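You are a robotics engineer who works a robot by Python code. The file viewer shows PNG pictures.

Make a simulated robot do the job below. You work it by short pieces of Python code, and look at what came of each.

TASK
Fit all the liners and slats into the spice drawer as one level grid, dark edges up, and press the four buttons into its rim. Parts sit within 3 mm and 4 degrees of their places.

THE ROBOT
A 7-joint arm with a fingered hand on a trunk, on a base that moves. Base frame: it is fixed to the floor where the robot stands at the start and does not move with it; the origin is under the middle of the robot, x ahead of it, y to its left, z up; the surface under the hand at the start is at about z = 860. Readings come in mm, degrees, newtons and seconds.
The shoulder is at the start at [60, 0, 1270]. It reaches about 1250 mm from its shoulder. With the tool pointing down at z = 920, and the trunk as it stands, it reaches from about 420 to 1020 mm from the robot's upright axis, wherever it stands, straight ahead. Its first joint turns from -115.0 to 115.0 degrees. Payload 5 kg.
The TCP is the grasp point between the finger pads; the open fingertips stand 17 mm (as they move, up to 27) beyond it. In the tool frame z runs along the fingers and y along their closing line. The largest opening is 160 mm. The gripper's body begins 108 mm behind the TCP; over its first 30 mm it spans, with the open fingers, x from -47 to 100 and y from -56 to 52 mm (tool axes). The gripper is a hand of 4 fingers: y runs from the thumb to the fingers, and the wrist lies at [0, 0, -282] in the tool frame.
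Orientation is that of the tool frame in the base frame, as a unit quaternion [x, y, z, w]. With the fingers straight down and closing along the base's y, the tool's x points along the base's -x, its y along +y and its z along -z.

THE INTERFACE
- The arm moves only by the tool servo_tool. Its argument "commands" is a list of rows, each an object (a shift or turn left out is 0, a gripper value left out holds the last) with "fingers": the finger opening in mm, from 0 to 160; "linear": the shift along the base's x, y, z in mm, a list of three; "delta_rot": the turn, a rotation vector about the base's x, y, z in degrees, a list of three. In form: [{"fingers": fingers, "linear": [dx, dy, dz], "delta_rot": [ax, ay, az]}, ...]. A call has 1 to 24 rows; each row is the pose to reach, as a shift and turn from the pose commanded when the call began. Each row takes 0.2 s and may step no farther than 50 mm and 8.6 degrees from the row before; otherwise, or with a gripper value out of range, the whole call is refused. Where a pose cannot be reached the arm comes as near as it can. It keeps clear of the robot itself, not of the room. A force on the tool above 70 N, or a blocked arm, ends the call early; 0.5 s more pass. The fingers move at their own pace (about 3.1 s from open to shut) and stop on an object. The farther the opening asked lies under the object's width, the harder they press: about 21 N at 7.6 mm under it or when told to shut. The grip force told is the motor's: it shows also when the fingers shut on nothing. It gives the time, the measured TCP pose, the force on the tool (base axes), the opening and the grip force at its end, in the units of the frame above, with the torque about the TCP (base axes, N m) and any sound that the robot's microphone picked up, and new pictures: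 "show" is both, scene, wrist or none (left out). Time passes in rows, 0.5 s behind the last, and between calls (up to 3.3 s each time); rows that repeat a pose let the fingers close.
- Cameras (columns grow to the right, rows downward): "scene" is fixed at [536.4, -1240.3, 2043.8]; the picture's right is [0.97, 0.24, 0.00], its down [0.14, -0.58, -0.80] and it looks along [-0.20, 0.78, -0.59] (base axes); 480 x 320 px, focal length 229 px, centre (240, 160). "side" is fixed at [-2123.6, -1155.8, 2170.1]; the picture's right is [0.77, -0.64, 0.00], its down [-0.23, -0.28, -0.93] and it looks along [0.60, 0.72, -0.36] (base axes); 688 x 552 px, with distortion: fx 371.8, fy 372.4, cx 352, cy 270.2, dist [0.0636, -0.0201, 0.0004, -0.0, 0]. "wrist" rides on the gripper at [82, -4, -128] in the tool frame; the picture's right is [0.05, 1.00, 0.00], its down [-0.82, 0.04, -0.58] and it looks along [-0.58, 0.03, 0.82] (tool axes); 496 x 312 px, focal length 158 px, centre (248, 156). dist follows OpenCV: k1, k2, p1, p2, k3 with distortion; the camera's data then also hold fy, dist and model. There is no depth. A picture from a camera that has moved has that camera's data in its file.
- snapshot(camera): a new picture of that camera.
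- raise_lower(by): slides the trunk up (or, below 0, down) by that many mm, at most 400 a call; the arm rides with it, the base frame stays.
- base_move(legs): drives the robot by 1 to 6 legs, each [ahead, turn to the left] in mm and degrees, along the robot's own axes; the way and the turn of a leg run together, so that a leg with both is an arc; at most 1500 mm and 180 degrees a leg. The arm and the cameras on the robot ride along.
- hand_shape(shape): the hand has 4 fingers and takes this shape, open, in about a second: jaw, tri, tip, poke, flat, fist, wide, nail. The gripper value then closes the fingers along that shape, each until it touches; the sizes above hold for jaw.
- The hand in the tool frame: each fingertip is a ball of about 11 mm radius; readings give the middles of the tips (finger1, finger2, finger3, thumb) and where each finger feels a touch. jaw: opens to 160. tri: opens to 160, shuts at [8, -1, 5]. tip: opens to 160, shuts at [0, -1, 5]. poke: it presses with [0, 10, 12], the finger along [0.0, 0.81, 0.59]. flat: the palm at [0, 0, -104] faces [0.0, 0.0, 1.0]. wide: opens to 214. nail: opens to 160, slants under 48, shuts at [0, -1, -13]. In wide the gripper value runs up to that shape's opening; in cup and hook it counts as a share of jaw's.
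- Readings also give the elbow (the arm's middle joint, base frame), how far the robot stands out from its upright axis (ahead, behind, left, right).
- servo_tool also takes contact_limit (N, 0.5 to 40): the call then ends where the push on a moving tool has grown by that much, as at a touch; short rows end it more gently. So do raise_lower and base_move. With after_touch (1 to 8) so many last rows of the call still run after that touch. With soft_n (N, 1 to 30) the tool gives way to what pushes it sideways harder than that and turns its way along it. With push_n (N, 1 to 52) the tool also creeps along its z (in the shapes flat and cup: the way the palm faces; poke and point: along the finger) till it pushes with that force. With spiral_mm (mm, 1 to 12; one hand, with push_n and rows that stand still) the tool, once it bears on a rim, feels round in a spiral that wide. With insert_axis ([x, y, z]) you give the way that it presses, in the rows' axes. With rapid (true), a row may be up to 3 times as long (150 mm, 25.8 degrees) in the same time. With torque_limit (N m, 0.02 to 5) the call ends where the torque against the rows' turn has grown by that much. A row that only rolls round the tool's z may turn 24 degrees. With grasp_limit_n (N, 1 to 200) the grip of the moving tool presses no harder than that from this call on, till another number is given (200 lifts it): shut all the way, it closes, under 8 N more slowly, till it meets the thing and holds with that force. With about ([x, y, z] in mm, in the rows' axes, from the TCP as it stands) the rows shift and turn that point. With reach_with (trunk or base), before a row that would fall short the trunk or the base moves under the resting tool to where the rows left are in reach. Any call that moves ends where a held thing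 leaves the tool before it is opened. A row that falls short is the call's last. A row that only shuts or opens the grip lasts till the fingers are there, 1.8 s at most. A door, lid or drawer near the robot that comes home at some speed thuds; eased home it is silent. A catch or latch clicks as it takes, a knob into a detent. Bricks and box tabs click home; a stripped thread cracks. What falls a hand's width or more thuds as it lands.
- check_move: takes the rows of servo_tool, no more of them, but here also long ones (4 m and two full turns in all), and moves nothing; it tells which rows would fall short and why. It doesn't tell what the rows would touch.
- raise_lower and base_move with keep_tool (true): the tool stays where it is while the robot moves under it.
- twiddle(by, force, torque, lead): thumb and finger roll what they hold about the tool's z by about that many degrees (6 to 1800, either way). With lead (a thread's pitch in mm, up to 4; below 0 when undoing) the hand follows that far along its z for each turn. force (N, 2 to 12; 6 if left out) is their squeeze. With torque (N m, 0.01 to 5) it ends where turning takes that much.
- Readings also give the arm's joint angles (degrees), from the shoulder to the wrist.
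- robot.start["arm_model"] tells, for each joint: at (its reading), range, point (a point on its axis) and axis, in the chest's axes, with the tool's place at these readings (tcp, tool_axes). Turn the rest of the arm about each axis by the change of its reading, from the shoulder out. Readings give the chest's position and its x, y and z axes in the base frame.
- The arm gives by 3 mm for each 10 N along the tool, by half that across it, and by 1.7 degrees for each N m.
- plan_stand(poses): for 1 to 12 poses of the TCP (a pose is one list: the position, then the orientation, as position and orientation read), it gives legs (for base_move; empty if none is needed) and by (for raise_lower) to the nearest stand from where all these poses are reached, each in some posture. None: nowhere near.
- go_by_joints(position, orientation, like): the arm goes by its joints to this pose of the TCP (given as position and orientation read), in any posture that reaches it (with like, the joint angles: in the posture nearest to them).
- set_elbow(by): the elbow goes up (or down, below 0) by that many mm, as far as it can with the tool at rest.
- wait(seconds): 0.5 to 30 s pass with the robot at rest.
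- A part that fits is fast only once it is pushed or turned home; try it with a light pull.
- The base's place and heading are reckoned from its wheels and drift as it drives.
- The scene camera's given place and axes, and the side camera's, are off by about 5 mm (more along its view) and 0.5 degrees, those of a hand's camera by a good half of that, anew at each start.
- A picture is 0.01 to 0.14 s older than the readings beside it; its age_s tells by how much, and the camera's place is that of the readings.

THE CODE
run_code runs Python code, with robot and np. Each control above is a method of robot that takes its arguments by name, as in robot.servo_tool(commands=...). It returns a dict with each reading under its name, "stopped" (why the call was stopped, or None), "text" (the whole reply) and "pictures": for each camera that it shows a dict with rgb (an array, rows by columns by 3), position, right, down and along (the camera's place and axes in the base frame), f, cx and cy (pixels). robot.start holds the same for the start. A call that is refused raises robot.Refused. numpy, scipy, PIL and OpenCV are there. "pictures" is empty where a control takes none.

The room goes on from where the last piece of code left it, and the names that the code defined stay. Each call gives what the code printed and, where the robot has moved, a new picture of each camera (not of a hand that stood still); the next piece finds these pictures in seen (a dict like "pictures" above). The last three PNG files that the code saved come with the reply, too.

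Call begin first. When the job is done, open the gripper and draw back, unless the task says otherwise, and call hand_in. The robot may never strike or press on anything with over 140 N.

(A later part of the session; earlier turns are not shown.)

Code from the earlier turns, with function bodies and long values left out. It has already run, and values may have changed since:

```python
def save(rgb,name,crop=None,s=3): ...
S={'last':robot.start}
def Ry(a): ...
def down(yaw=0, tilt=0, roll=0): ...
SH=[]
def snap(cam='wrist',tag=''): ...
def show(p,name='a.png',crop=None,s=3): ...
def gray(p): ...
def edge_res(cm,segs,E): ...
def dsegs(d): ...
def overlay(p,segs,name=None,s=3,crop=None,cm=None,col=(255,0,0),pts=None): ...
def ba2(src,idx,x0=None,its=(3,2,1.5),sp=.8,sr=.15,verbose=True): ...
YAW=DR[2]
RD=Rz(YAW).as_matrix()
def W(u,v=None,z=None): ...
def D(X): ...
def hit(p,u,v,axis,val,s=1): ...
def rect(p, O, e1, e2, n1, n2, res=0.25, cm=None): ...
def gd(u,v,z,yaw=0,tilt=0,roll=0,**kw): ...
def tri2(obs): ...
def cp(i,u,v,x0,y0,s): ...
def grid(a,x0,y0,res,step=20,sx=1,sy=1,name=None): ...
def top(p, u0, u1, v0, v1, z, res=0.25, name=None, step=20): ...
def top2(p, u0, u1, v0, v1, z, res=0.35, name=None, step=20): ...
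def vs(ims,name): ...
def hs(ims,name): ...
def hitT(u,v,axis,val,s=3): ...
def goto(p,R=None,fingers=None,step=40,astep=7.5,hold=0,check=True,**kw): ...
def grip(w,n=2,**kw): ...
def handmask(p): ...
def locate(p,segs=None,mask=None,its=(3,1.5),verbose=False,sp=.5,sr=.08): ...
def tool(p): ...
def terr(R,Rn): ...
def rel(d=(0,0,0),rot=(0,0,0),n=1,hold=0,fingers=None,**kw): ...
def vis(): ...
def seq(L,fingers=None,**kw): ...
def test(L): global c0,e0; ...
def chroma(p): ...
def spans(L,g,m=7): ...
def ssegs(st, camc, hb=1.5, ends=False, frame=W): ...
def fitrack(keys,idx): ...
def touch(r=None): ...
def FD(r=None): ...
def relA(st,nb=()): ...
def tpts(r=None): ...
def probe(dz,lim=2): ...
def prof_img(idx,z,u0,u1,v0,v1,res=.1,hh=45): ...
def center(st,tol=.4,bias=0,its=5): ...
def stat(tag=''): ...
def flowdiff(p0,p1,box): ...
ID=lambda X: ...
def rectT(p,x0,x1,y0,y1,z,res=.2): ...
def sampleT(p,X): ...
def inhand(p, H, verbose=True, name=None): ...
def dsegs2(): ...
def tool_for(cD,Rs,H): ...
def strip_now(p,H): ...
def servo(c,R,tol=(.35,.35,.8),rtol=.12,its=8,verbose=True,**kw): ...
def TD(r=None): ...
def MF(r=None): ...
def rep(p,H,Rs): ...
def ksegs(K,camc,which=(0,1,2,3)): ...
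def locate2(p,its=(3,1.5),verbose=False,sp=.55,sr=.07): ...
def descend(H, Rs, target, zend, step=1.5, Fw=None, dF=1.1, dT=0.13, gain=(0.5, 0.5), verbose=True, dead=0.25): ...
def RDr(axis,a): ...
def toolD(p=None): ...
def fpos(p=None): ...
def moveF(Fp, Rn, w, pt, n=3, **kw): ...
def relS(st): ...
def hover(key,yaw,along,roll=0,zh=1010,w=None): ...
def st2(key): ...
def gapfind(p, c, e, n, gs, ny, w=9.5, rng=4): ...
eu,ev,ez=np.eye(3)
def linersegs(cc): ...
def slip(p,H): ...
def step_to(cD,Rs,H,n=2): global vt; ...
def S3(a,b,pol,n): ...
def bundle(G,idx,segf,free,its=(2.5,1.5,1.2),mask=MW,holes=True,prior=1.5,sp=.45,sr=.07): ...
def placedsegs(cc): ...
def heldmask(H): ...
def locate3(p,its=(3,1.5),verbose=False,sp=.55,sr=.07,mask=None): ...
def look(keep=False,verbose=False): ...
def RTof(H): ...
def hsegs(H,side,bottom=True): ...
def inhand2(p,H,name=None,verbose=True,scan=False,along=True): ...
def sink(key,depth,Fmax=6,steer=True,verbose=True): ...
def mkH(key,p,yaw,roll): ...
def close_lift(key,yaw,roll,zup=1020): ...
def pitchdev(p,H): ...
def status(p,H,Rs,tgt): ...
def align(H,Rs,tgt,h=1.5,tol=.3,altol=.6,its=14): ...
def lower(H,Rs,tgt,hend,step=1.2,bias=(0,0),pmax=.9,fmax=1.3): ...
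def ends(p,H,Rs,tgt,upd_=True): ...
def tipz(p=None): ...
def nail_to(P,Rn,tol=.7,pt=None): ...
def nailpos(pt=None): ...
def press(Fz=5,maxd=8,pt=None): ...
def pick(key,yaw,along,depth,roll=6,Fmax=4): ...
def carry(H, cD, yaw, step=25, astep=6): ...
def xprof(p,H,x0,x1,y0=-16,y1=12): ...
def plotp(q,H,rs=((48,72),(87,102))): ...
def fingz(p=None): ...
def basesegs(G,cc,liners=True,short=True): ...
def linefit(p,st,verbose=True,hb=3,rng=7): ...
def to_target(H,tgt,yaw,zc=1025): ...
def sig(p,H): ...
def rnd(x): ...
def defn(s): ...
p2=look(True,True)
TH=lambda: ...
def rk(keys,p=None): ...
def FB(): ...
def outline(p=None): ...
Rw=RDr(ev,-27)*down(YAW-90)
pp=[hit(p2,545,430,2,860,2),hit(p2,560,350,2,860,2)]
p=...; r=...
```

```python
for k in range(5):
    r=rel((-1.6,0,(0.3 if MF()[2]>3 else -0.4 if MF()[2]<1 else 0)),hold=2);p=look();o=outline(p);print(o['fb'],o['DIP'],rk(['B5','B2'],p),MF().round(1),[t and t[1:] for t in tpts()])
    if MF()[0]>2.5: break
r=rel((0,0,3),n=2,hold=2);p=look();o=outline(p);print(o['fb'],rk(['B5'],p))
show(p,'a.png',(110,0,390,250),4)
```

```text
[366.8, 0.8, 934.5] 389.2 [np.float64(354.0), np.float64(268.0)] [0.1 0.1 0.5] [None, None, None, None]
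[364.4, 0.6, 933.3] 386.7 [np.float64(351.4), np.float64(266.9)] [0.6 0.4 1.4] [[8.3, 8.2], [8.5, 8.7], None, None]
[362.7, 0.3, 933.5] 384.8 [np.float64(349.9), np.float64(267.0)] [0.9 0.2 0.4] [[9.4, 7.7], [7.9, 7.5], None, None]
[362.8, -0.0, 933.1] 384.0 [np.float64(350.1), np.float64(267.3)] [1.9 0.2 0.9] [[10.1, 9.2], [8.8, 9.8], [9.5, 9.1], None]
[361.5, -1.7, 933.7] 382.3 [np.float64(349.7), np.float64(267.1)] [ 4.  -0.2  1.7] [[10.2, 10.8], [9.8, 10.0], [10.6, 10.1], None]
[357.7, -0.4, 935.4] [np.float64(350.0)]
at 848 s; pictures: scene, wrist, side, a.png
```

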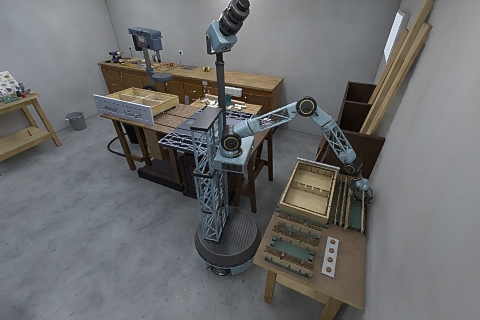

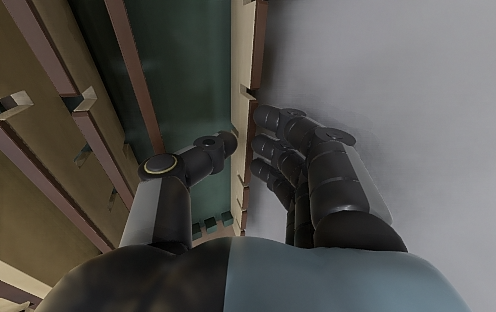

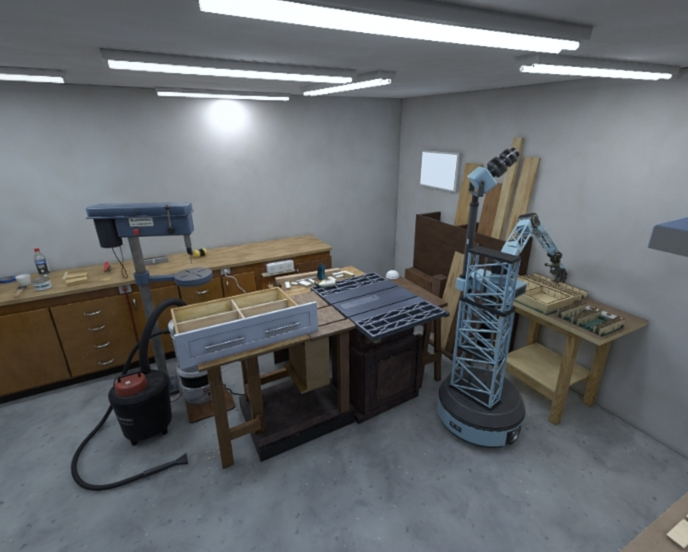

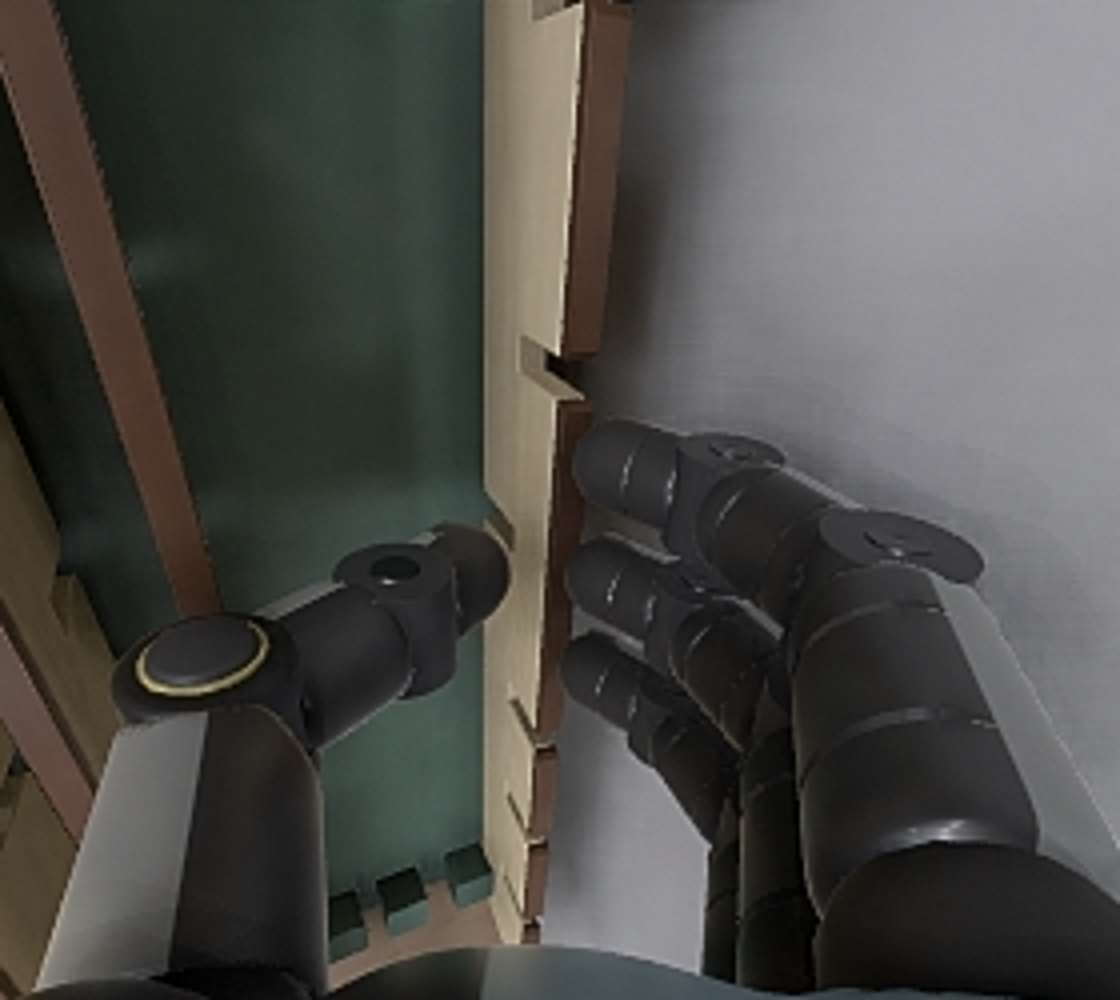

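```python
Rw=RDr(ev,-25)*down(YAW-90)
def fb_to(P,Rn,n=3,**kw):
    p=look();c1,R1=tool(p);c=W(P)-Rn.apply(FB())
    r=rel((c-c1)@RD,-terr(R1,Rn),n=n,hold=2,**kw);p=look();o=outline(p)
    print(o['fb'],o['tb'],o['DIP'],o['PIP'],rk(['B5','B2'],p),MF().round(1),r['grip_width'],[t and t[1:] for t in tpts()],r['stopped'] or '');return o
fb_to([364,0,939],Rw,contact_limit=2);fb_to([366,0,938],Rw,contact_limit=2)
for z in (935,932,929,926,923.5):
    o=fb_to([366,0,z],Rw,n=2,contact_limit=3)
    if np.linalg.norm(MF())>2.5: break
show(look(),'a.png',(110,0,390,250),4)
```

```text
[364.3, 0.1, 939.7] [329.6, 0.8, 925.7] 387.9 386.9 [np.float64(354.5), np.float64(267.3)] [ 0.3 -0.2 -0. ] 13.8 [None, None, None, None] 
[366.2, -0.4, 938.2] [331.4, 0.1, 924.4] 389.9 389.0 [np.float64(354.7), np.float64(267.4)] [-0.3 -0.6  0. ] 13.8 [None, None, None, None] 
[365.5, -0.0, 934.3] [330.7, 0.2, 920.5] 389.1 388.3 [np.float64(353.1), np.float64(266.6)] [-0.  -0.  -0.3] 13.8 [None, None, None, None] 
[367.8, 0.4, 933.7] [333.0, 1.2, 919.7] 391.5 390.5 [np.float64(354.8), np.float64(268.2)] [-0.   0.2  0.2] 14.2 [None, None, None, None] 
[366.0, -0.6, 929.6] [331.3, -0.3, 915.5] 389.6 388.4 [np.float64(351.2), np.float64(268.1)] [ 0.4 -0.1  0.2] 14.2 [None, None, None, None] 
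[365.1, -0.5, 924.7] [330.2, -0.0, 911.0] 389.0 388.2 [np.float64(350.0), np.float64(267.6)] [ 0.6  0.3 -0. ] 14.2 [None, None, None, None] 
[365.7, 0.1, 922.7] [330.9, 0.9, 908.7] 389.4 388.4 [np.float64(350.0), np.float64(267.6)] [ 0.  -0.2 -0.1] 14.2 [None, None, None, None]
at 856 s; pictures: scene, wrist, side, a.png
```

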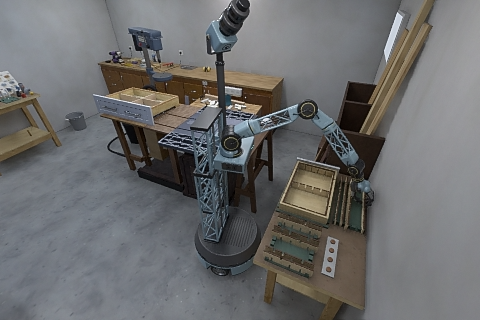

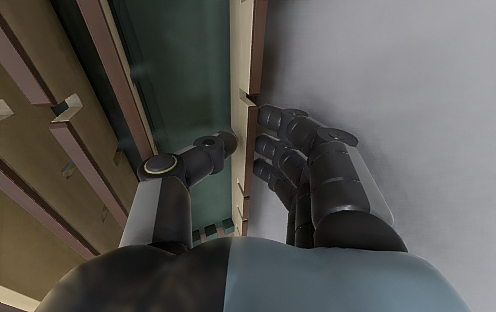

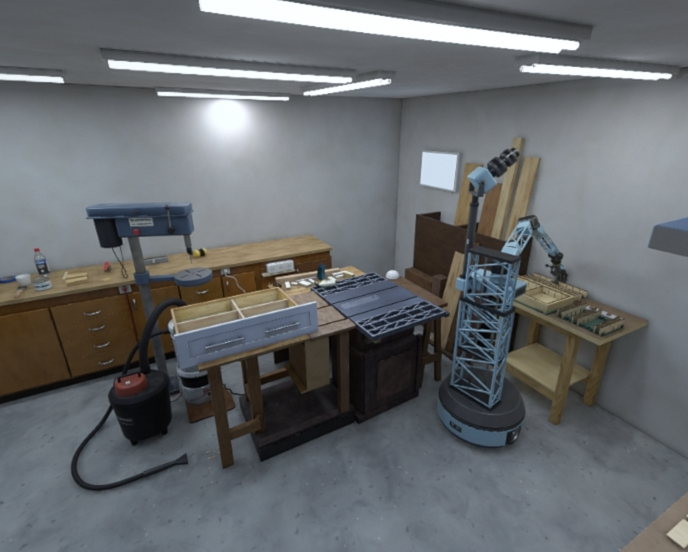

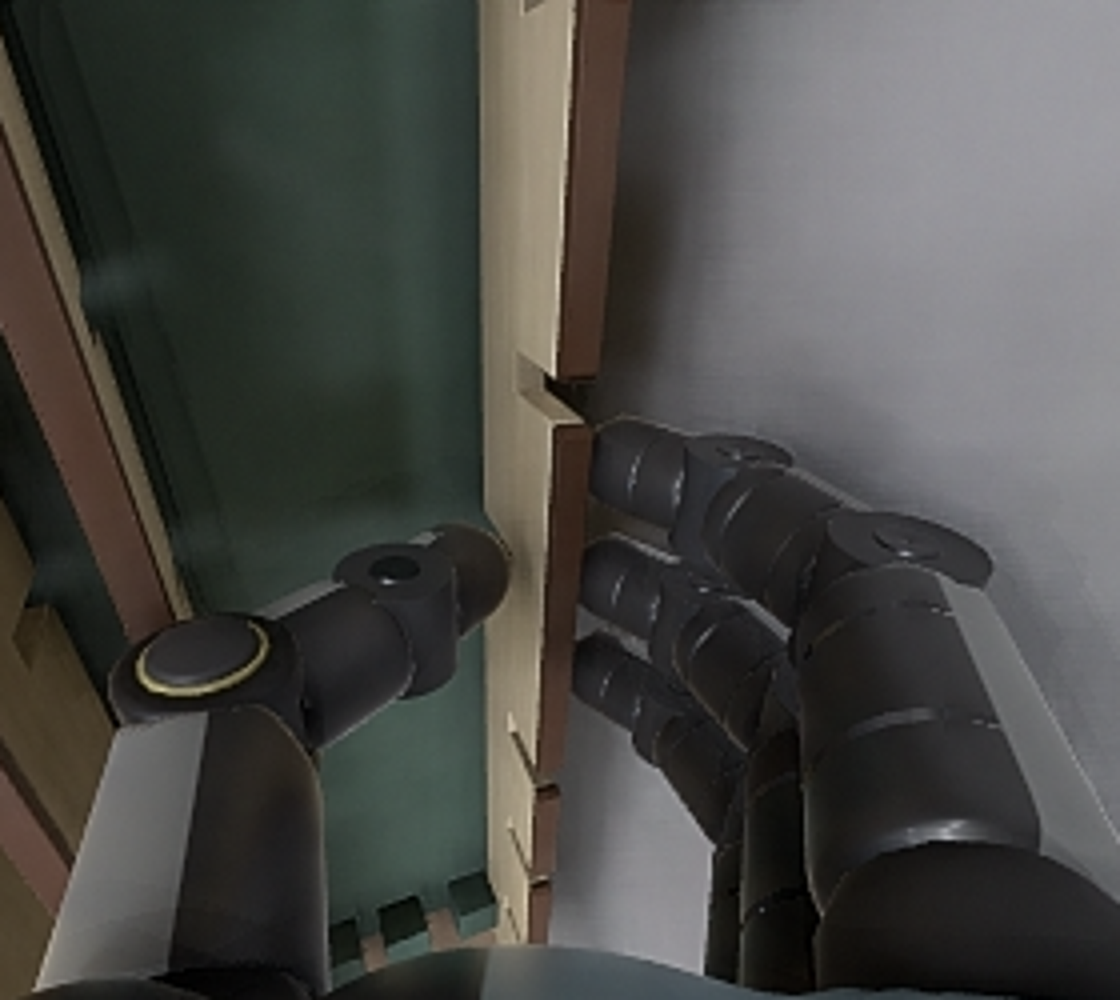

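```python
def rep5(r=None):
    r=r or S['last'];p=look();o=outline(p);c,R=toolD(p)
    print(o['fb'],o['tb'],o['DIP'],o['PIP'],'th %.1f'%np.degrees(np.arcsin(R[0,2])),MF().round(1),TD().round(2),r['grip_width'],r['grasp_force'],[t and t[1:] for t in tpts()],r['stopped'] or '');return p
rel((1.2,0,.5),n=2,hold=2,fingers=10.8);rep5()
grip(0,6,grasp_limit_n=7);p=rep5()
show(p,'a.png',(110,0,390,250),4)
```

```text
[365.1, 2.2, 922.0] [333.5, 1.9, 909.2] 390.3 389.4 th 25.1 [-0.   0.1 -0.1] [ 0.01 -0.02  0.04] 12.5 0.0 [None, None, None, None] 
[363.5, 2.1, 920.5] [336.2, 2.0, 911.4] 388.5 388.1 th 25.1 [ 1.8 -0.   0.4] [-0.05  0.01  0.  ] 7.2 7.6 [[4.4, 3.8], [5.0, 2.9], [5.6, 4.3], [-4.9, 7.5]]
at 859 s; pictures: scene, wrist, side, a.png
```

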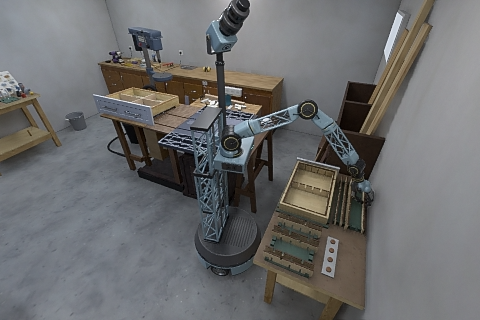

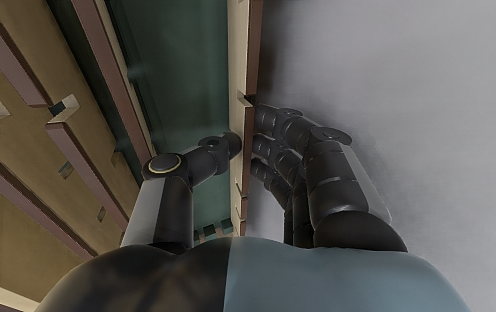

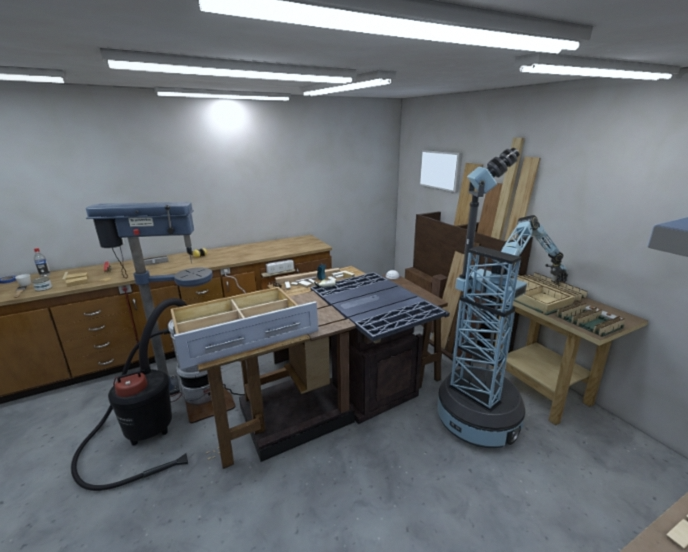

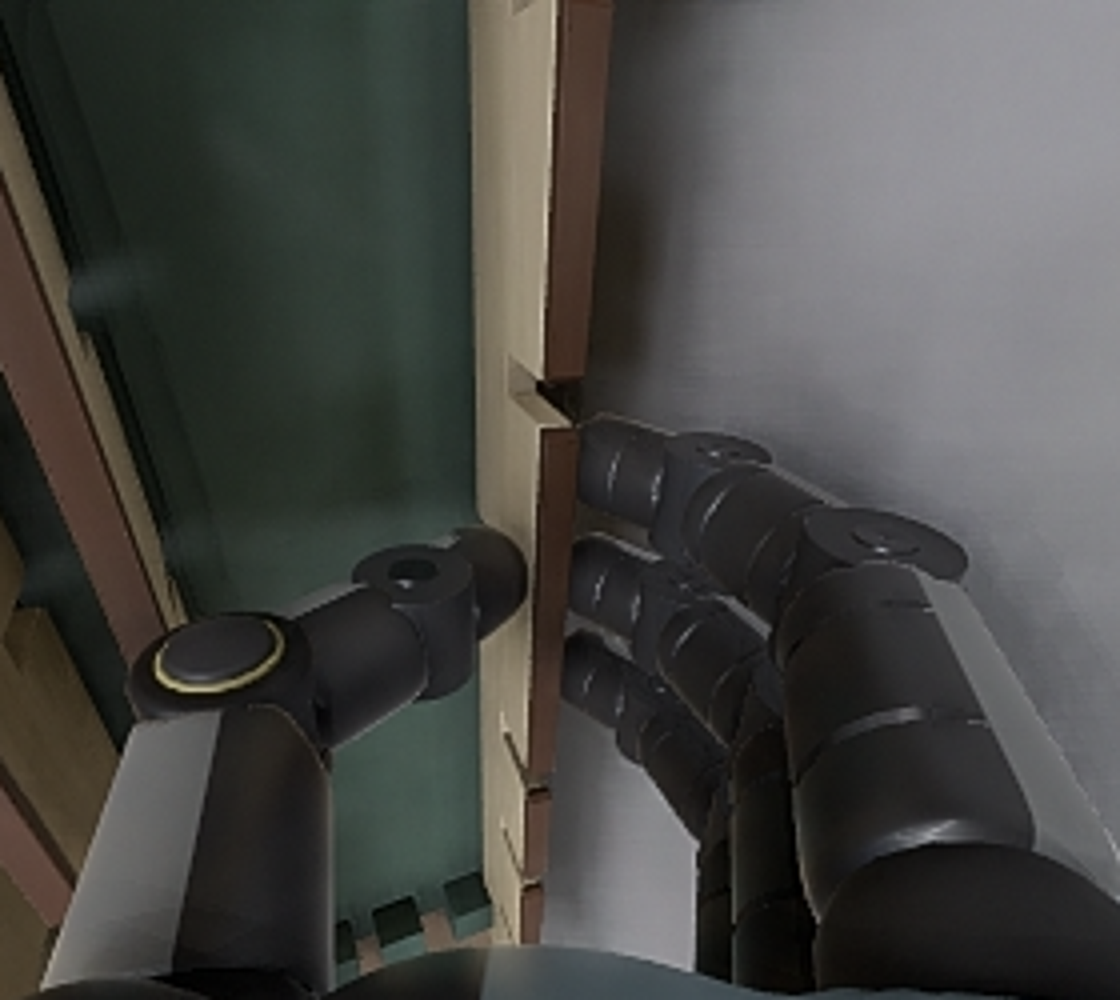

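```python
rel((.8,0,0),hold=2);rep5()
for k in range(4):
    rel((0,0,2),n=2,hold=2);p=rep5()
    if MF()[2]<-5: break
show(p,'a.png',(110,0,390,250),4)
```

```text
[363.3, 1.9, 920.6] [336.1, 1.8, 911.5] 388.2 387.8 th 25.1 [ 1.2 -0.1  0.4] [-0.03  0.    0.02] 7.1 6.7 [[4.8, 2.9], [5.7, 3.9], [4.8, 2.4], [-5.5, 6.9]] 
[363.5, 2.1, 921.7] [336.2, 1.9, 912.7] 388.3 388.0 th 25.0 [ 0.3  0.4 -0.5] [0.   0.04 0.04] 6.7 7.6 [[4.0, 3.1], [3.6, 3.7], [5.5, 2.7], [-5.0, 6.6]] 
[364.0, 1.2, 925.2] [336.8, 1.1, 916.1] 388.7 388.3 th 25.1 [-0.2  1.1 -1.5] [-0.06  0.02  0.02] 6.6 7.3 [[4.4, 3.1], [4.4, 3.0], [4.9, 3.0], [-5.3, 7.0]] 
[363.4, -0.5, 925.9] [336.2, -0.6, 916.8] 388.1 387.7 th 25.1 [ 0.1  1.  -1.6] [-0.08  0.   -0.01] 6.6 6.9 [[3.9, 2.5], [2.3, 3.1], [4.4, 2.6], [-4.9, 6.4]] 
[363.7, 0.5, 928.6] [336.5, 0.4, 919.5] 388.5 388.1 th 25.1 [-0.2 -0.4 -1.4] [-0.04  0.04  0.01] 6.6 6.9 [[3.8, 3.1], [3.4, 3.3], [3.7, 3.7], [-5.7, 6.6]]
at 864 s; pictures: scene, wrist, side, a.png
```

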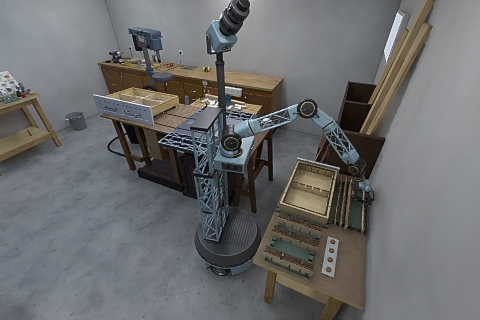

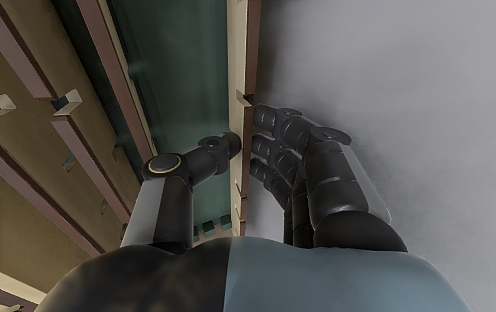

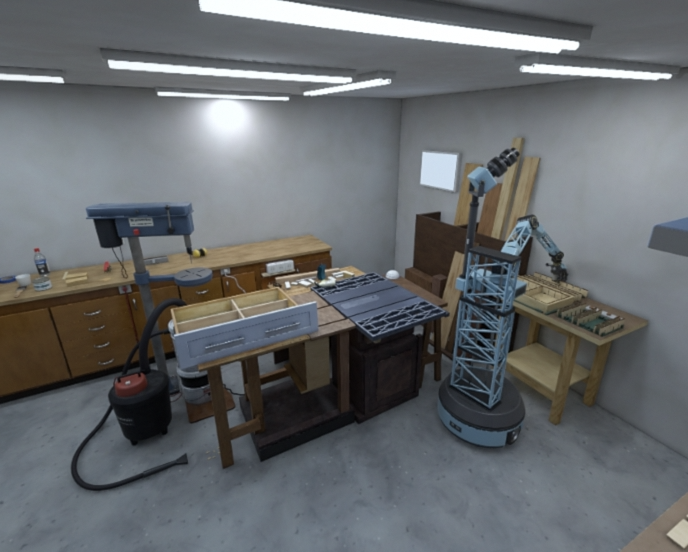

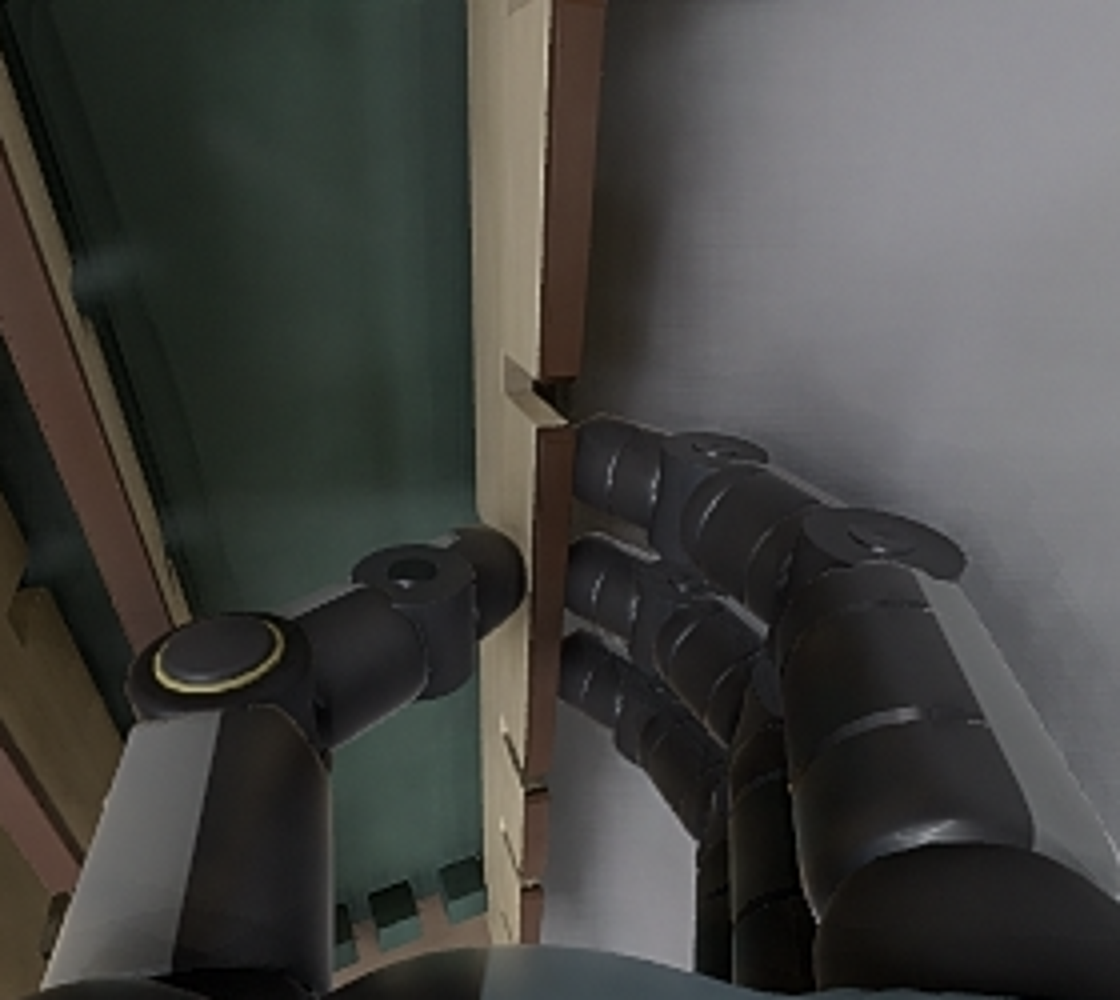

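```python
for k in range(9):
    F=MF();du=-2.2 if F[0]<.6 else 0
    o=outline(p);rot=1.3 if max(o['DIP'],o['PIP'])+du+1.3<389.5 else 0
    rel((du,0,2.3),(0,rot,0),n=2,hold=2);p=rep5()
    if MF()[2]<-5 or S['last']['stopped']: break
show(p,'a.png',(110,0,390,250),4)
```

```text
[360.8, 0.8, 929.6] [333.4, 0.6, 921.1] 386.1 386.7 th 23.8 [ 0.5  1.  -1.4] [-0.05  0.04  0.02] 6.8 7.1 [[3.5, 3.3], [4.0, 4.2], [4.4, 3.4], [-4.2, 5.9]] 
[359.4, 1.7, 931.9] [331.8, 1.5, 924.0] 385.0 386.5 th 22.6 [ 2.1  1.1 -2.1] [0.02 0.02 0.02] 6.4 6.9 [[4.0, 4.0], [4.3, 4.4], [3.8, 4.1], [-3.8, 6.1]] 
[358.9, 1.9, 934.0] [332.5, 1.8, 926.1] 384.8 387.3 th 21.4 [ 1.6  1.3 -1.4] [ 0.01 -0.01  0.02] 5.8 6.4 [[4.0, 3.7], [4.2, 4.4], [3.8, 4.6], [-4.1, 6.4]] 
[358.4, 1.0, 935.0] [331.8, 0.9, 927.7] 385.0 388.5 th 19.8 [ 0.6  2.6 -2.2] [ 0.01  0.02 -0.03] 5.9 7.1 [[3.3, 4.8], [3.5, 4.0], [3.7, 5.0], [-5.3, 7.0]] 
[357.0, 1.3, 937.3] [330.2, 1.3, 930.5] 384.0 388.3 th 18.7 [ 1.1  2.8 -2.4] [ 0.01  0.01 -0.03] 5.9 7.3 [[5.1, 3.7], [4.6, 3.8], [2.7, 4.0], [-4.5, 6.7]] 
[357.1, 2.4, 940.0] [330.3, 2.3, 933.3] 384.1 388.4 th 18.7 [ 1.4  2.8 -2.6] [-0.03  0.04 -0.03] 5.9 7.1 [[3.7, 3.6], [4.0, 4.6], [3.5, 3.7], [-5.9, 5.5]] 
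[356.8, 1.3, 942.4] [330.1, 1.3, 935.7] 383.8 388.1 th 18.8 [ 0.5  2.2 -2.1] [-0.03  0.   -0.03] 5.9 7.5 [[3.7, 4.0], [3.8, 4.0], [1.9, 3.8], [-4.3, 5.7]] 
[354.5, 0.8, 943.5] [327.6, 0.8, 937.4] 382.1 387.5 th 17.2 [ 1.9  1.7 -2.6] [ 0.01  0.04 -0.05] 5.9 7.0 [[5.2, 3.7], [3.8, 4.2], [2.5, 4.0], [-4.8, 5.9]] 
[354.2, 1.7, 945.7] [327.1, 1.7, 940.2] 382.2 388.5 th 16.1 [ 2.   2.5 -2.5] [-0.03  0.01 -0.06] 5.9 6.5 [[4.8, 3.2], [4.0, 4.5], [2.4, 3.8], [-5.8, 5.7]]
at 872 s; pictures: scene, wrist, side, a.png
```

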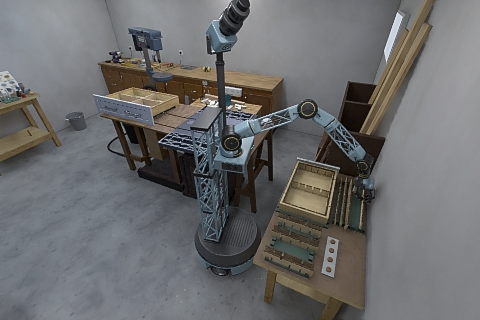

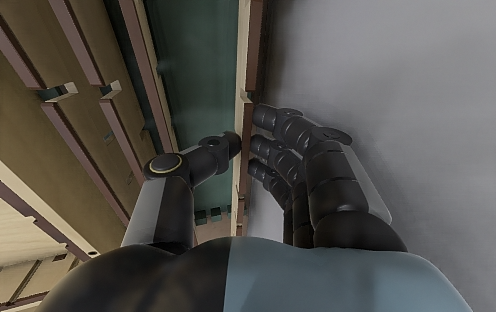

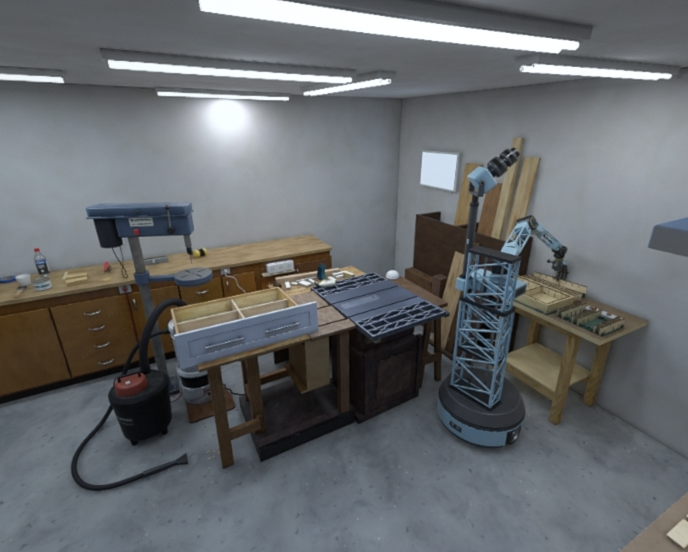

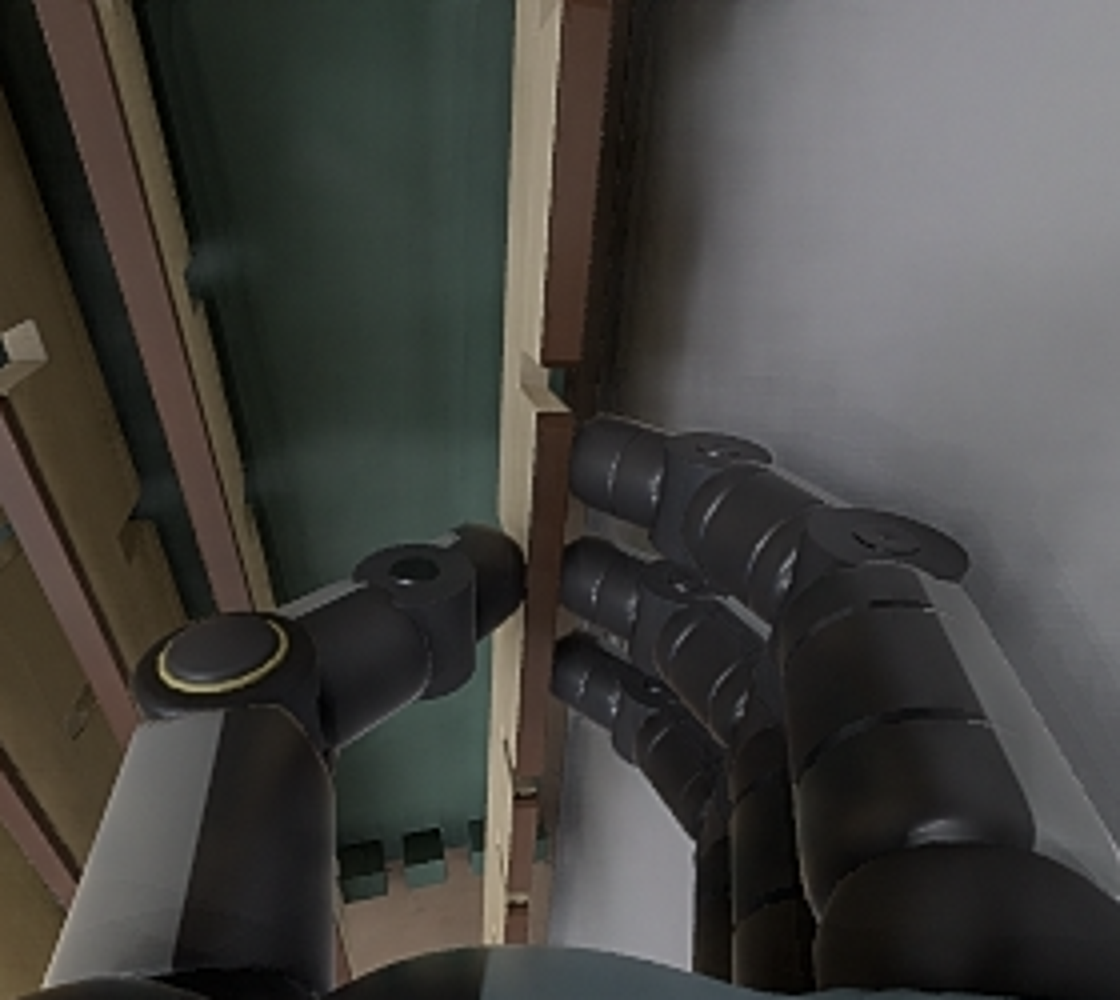

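```python
rectT(p,-170,110,-25,25,-3).save('a.png')
q=snap('scene');SH.pop();save(q['rgb'],'b.png',(310,150,390,250),10)
q=snap('side');SH.pop();save(q['rgb'],'c.png',(500,240,620,320),9)
print(S['last']['text'])
```

```text
t: 872.5
position: [1075.4, -26.4, 948.3]
orientation: [0.767, 0.627, 0.088, 0.108]
contact_force: [2.0, 2.4, -1.9]
mean force: [2.46, 2.1, -2.53]
ft_torque: [-0.03, 0.02, -0.06]
grip_width: 5.9
grasp_force: 6.5
shape: jaw
fingertips: [[29.8, 14.1, 6.3], [0.1, 12.5, 6.4], [-30.2, 11.9, 5.6], [0.0, -15.0, 4.2]]
touch: [[30.3, 4.8, 3.2], [-0.8, 4.0, 4.5], [-30.4, 2.4, 3.8], [-0.3, -5.8, 5.7]]
joint angles: [-16.7, 62.5, -31.3, 73.3, 39.3, 37.8, -13.2]
elbow: [626.4, 108.1, 1465.4]
joints allow a turn about the tool's z of: [200.0, -220.0]
trunk travel left (down, up): [-621.0, 369.0]
robot x, y, heading: [116.0, 0.4, -0.1]
stands out: [1018.0, 310.0, 350.0, 350.0]
chest position: [118.0, 0.3, 1266.3]
chest axes: [[1.0, -0.0015, -0.0005], [0.0015, 1.0, -0.0002], [0.0005, 0.0002, 1.0]]
at 872 s; pictures: a.png, b.png, c.png
```

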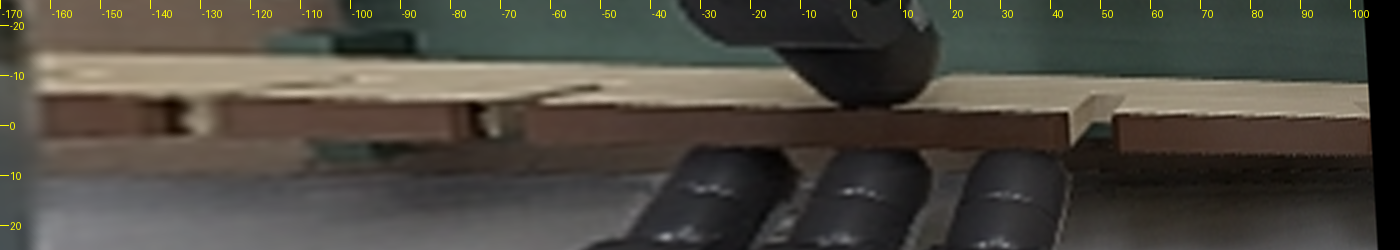

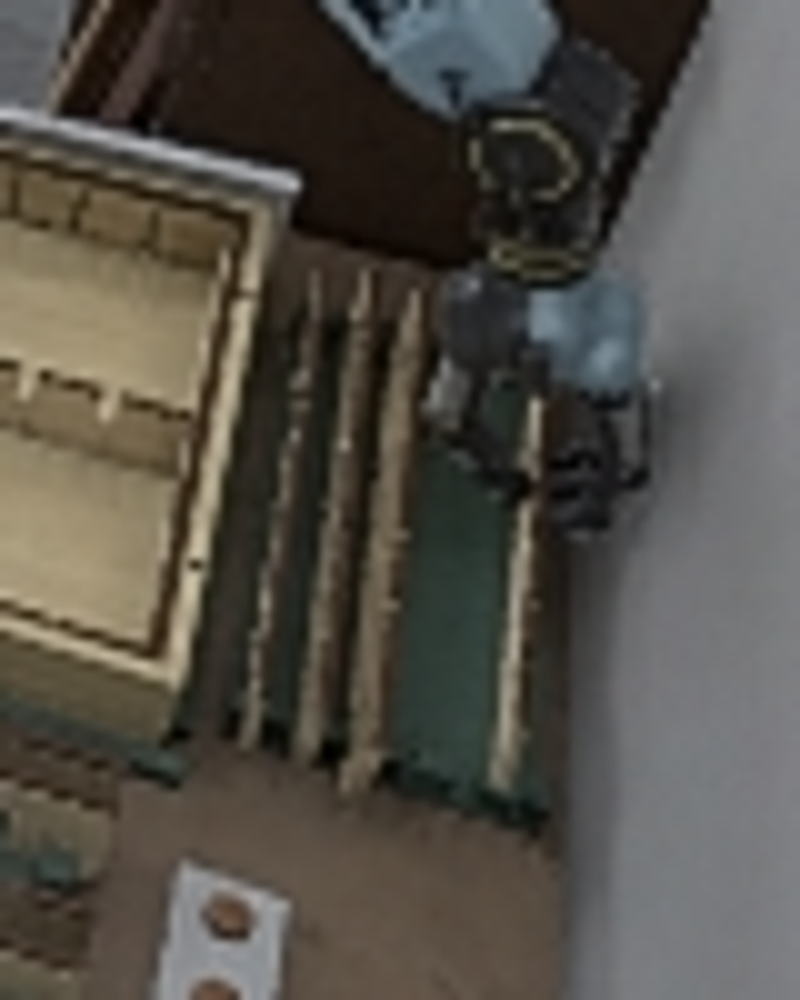

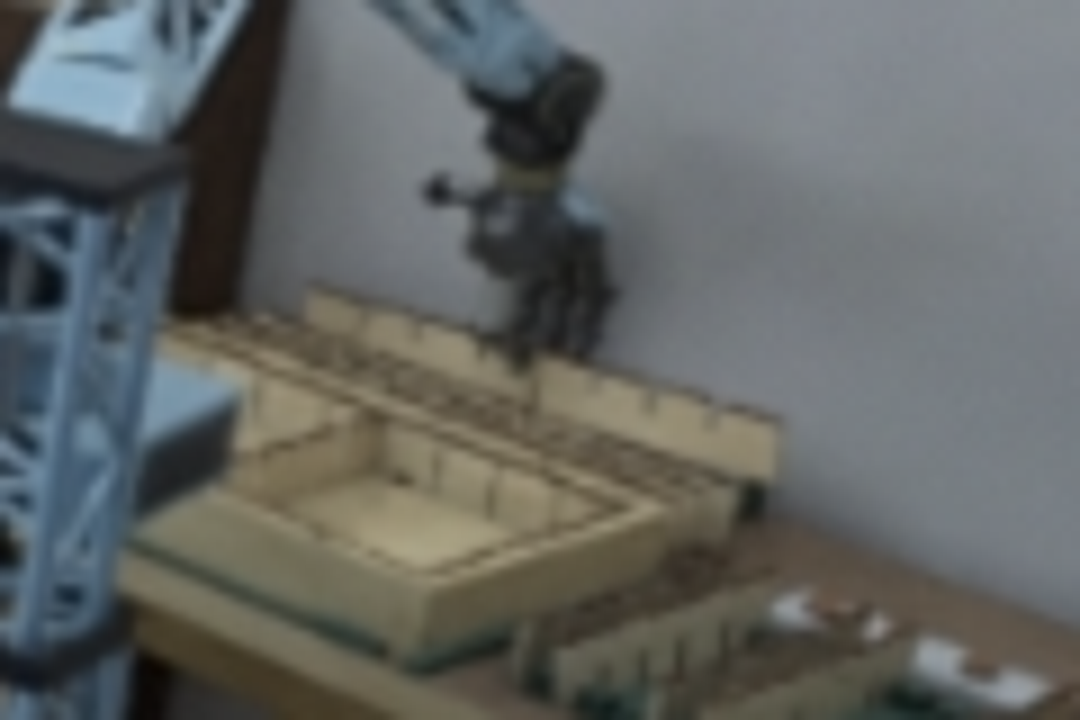

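```python
p=look(True,True);print(rk(['B0','B3','B2'],p))
hs([top(p,220,400,-260,120,884,.5,step=20),top(p,220,400,-260,120,895,.5,step=20)],'a.png')
show(p,'b.png',(170,170,300,250),9)
c,R=toolD(p);print(c,R.round(3))
```

```text
locate n 66 0 0 dv [-0.42  0.18  0.14  0.01  0.   -0.03] sd [0.48 0.55 0.43 0.05 0.06 0.06] mad 0.16
[np.float64(199.1), np.float64(234.5), np.float64(267.7)]
[340.39   1.66 948.35] [[ 0.01  0.96  0.28]
 [ 1.   -0.01 -0.  ]
 [-0.    0.28 -0.96]]
at 872 s; pictures: a.png, b.png
```

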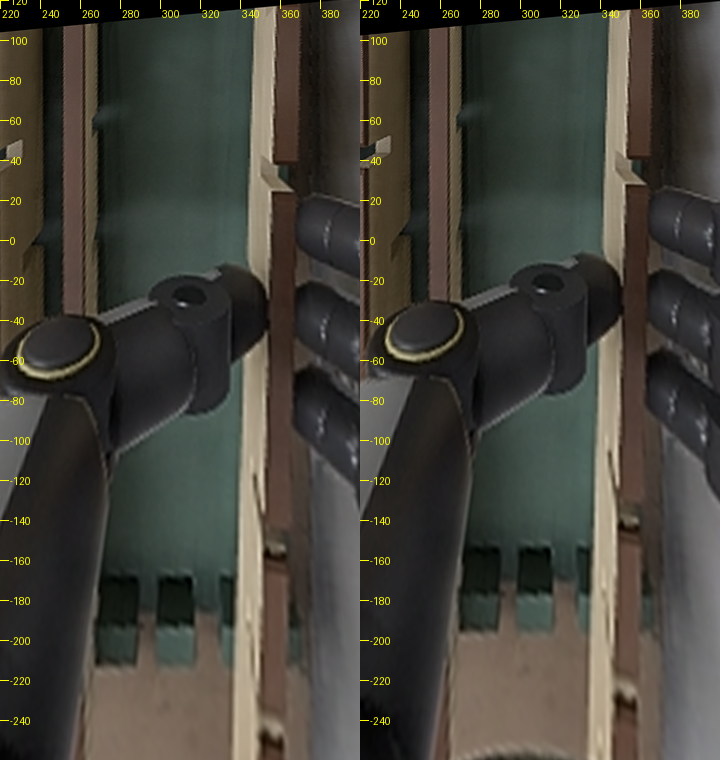

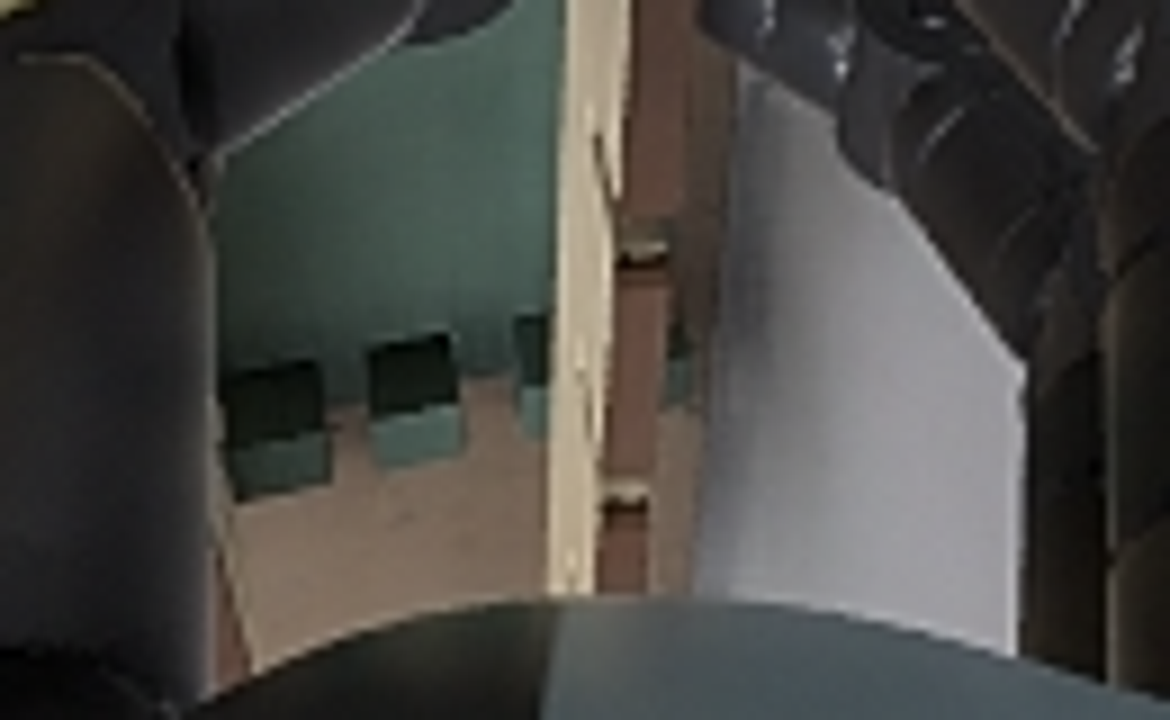

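```python
for k in range(4):
    F=MF();d=np.clip([F[0]*.5,F[1]*.5,0],-1.3,1.3)
    rel(d,(0,-.6 if d[0]>.5 else 0,0),hold=3);p=rep5()
    if np.abs(MF()[:2]).max()<.6: break
rectT(p,-170,110,-25,25,-3).save('a.png')
```

```text
[355.0, 2.2, 946.9] [327.5, 1.8, 942.5] 383.3 389.1 th 16.5 [ 0.5  0.6 -1.7] [-0.06 -0.01  0.01] 6.6 7.0 [[5.2, 4.0], [4.1, 4.0], [3.1, 3.4], [-4.9, 4.5]] 
[355.4, 2.5, 946.9] [327.9, 2.0, 942.5] 383.7 389.5 th 16.5 [ 0.5  0.2 -1.6] [-0.09  0.02 -0.02] 6.7 6.6 [[4.4, 3.8], [3.3, 3.2], [3.3, 4.0], [-5.3, 5.4]]
at 874 s; pictures: scene, wrist, side, a.png
```

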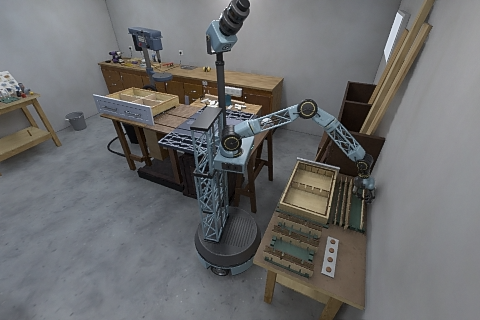

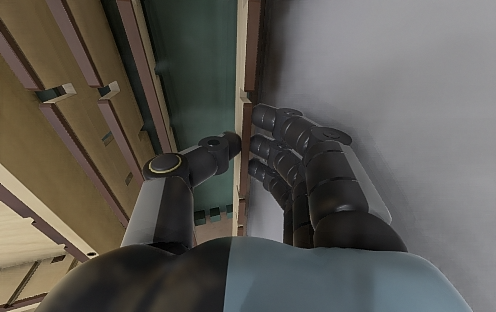

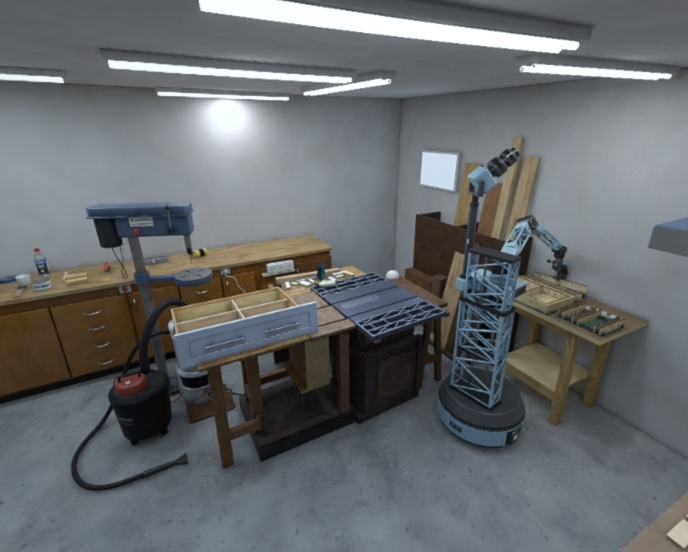

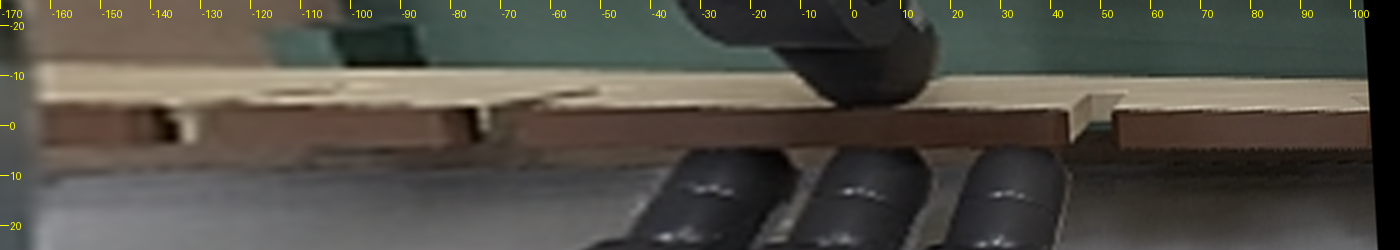

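```python
grip(0,4,grasp_limit_n=200);p=rep5()
for k in range(7):
    F=MF();d=np.clip([F[0]*.5*(abs(F[0])>.6),F[1]*.5*(abs(F[1])>.6),0],-1,1)
    o=outline(p)
    rel(d+[0,0,3],(0,-.6 if (d[0]>0 and o['PIP']>389) else 0,0),n=2,hold=3);p=rep5()
    if MF()[2]<-5 or S['last']['stopped']: break
rectT(p,-170,110,-25,25,-3).save('a.png')
```

```text
[354.3, 2.0, 947.4] [328.6, 2.2, 942.8] 382.5 388.6 th 16.5 [ 0.4 -0.4 -1.5] [-0.04  0.    0.  ] 4.4 21.1 [[4.2, 4.1], [5.0, 5.0], [3.4, 5.3], [-3.8, 5.1]] 
[354.3, 2.6, 950.9] [328.6, 2.9, 946.3] 382.5 388.5 th 16.6 [-0.1  0.1 -1.5] [-0.03 -0.02 -0.02] 4.5 20.6 [[3.7, 3.6], [3.0, 4.9], [2.9, 4.6], [-3.9, 4.1]] 
[354.3, 2.7, 953.7] [328.5, 2.9, 949.0] 382.4 388.4 th 16.6 [ 0.1 -0.1 -0.9] [-0.03 -0.01 -0.03] 4.4 21.0 [[4.3, 3.6], [4.3, 5.0], [4.2, 5.4], [-3.9, 5.3]] 
[353.8, 2.3, 956.9] [328.0, 2.6, 952.2] 382.0 388.0 th 16.6 [-0.3 -0.4 -1.2] [ 0.01  0.01 -0.03] 4.5 21.1 [[4.0, 3.6], [3.7, 5.2], [3.6, 4.8], [-4.5, 4.5]] 
[353.4, 2.1, 959.5] [327.6, 2.4, 954.9] 381.6 387.7 th 16.5 [ 0.2 -0.  -1.2] [-0.02  0.01  0.04] 4.5 21.0 [[4.0, 4.3], [3.6, 4.5], [3.7, 5.7], [-4.6, 4.8]] 
[353.8, 2.6, 962.4] [328.0, 2.8, 957.8] 382.0 388.1 th 16.5 [-0.2  0.  -1.2] [ 0.02  0.   -0.02] 4.4 21.2 [[4.6, 3.6], [5.2, 4.9], [3.8, 5.3], [-4.4, 4.8]] 
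[353.8, 2.1, 964.9] [328.0, 2.4, 960.4] 381.9 388.0 th 16.5 [ 0.2  0.2 -1. ] [0.01 0.02 0.04] 4.1 21.0 [[4.1, 5.6], [3.8, 4.2], [4.2, 5.1], [-4.3, 5.2]] 
[354.4, 2.8, 968.0] [328.7, 3.1, 963.4] 382.5 388.6 th 16.5 [ 0.3  0.2 -0.7] [0.01 0.01 0.  ] 4.1 20.9 [[3.5, 4.7], [3.0, 4.8], [3.2, 4.6], [-3.0, 5.1]]
at 883 s; pictures: scene, wrist, side, a.png
```

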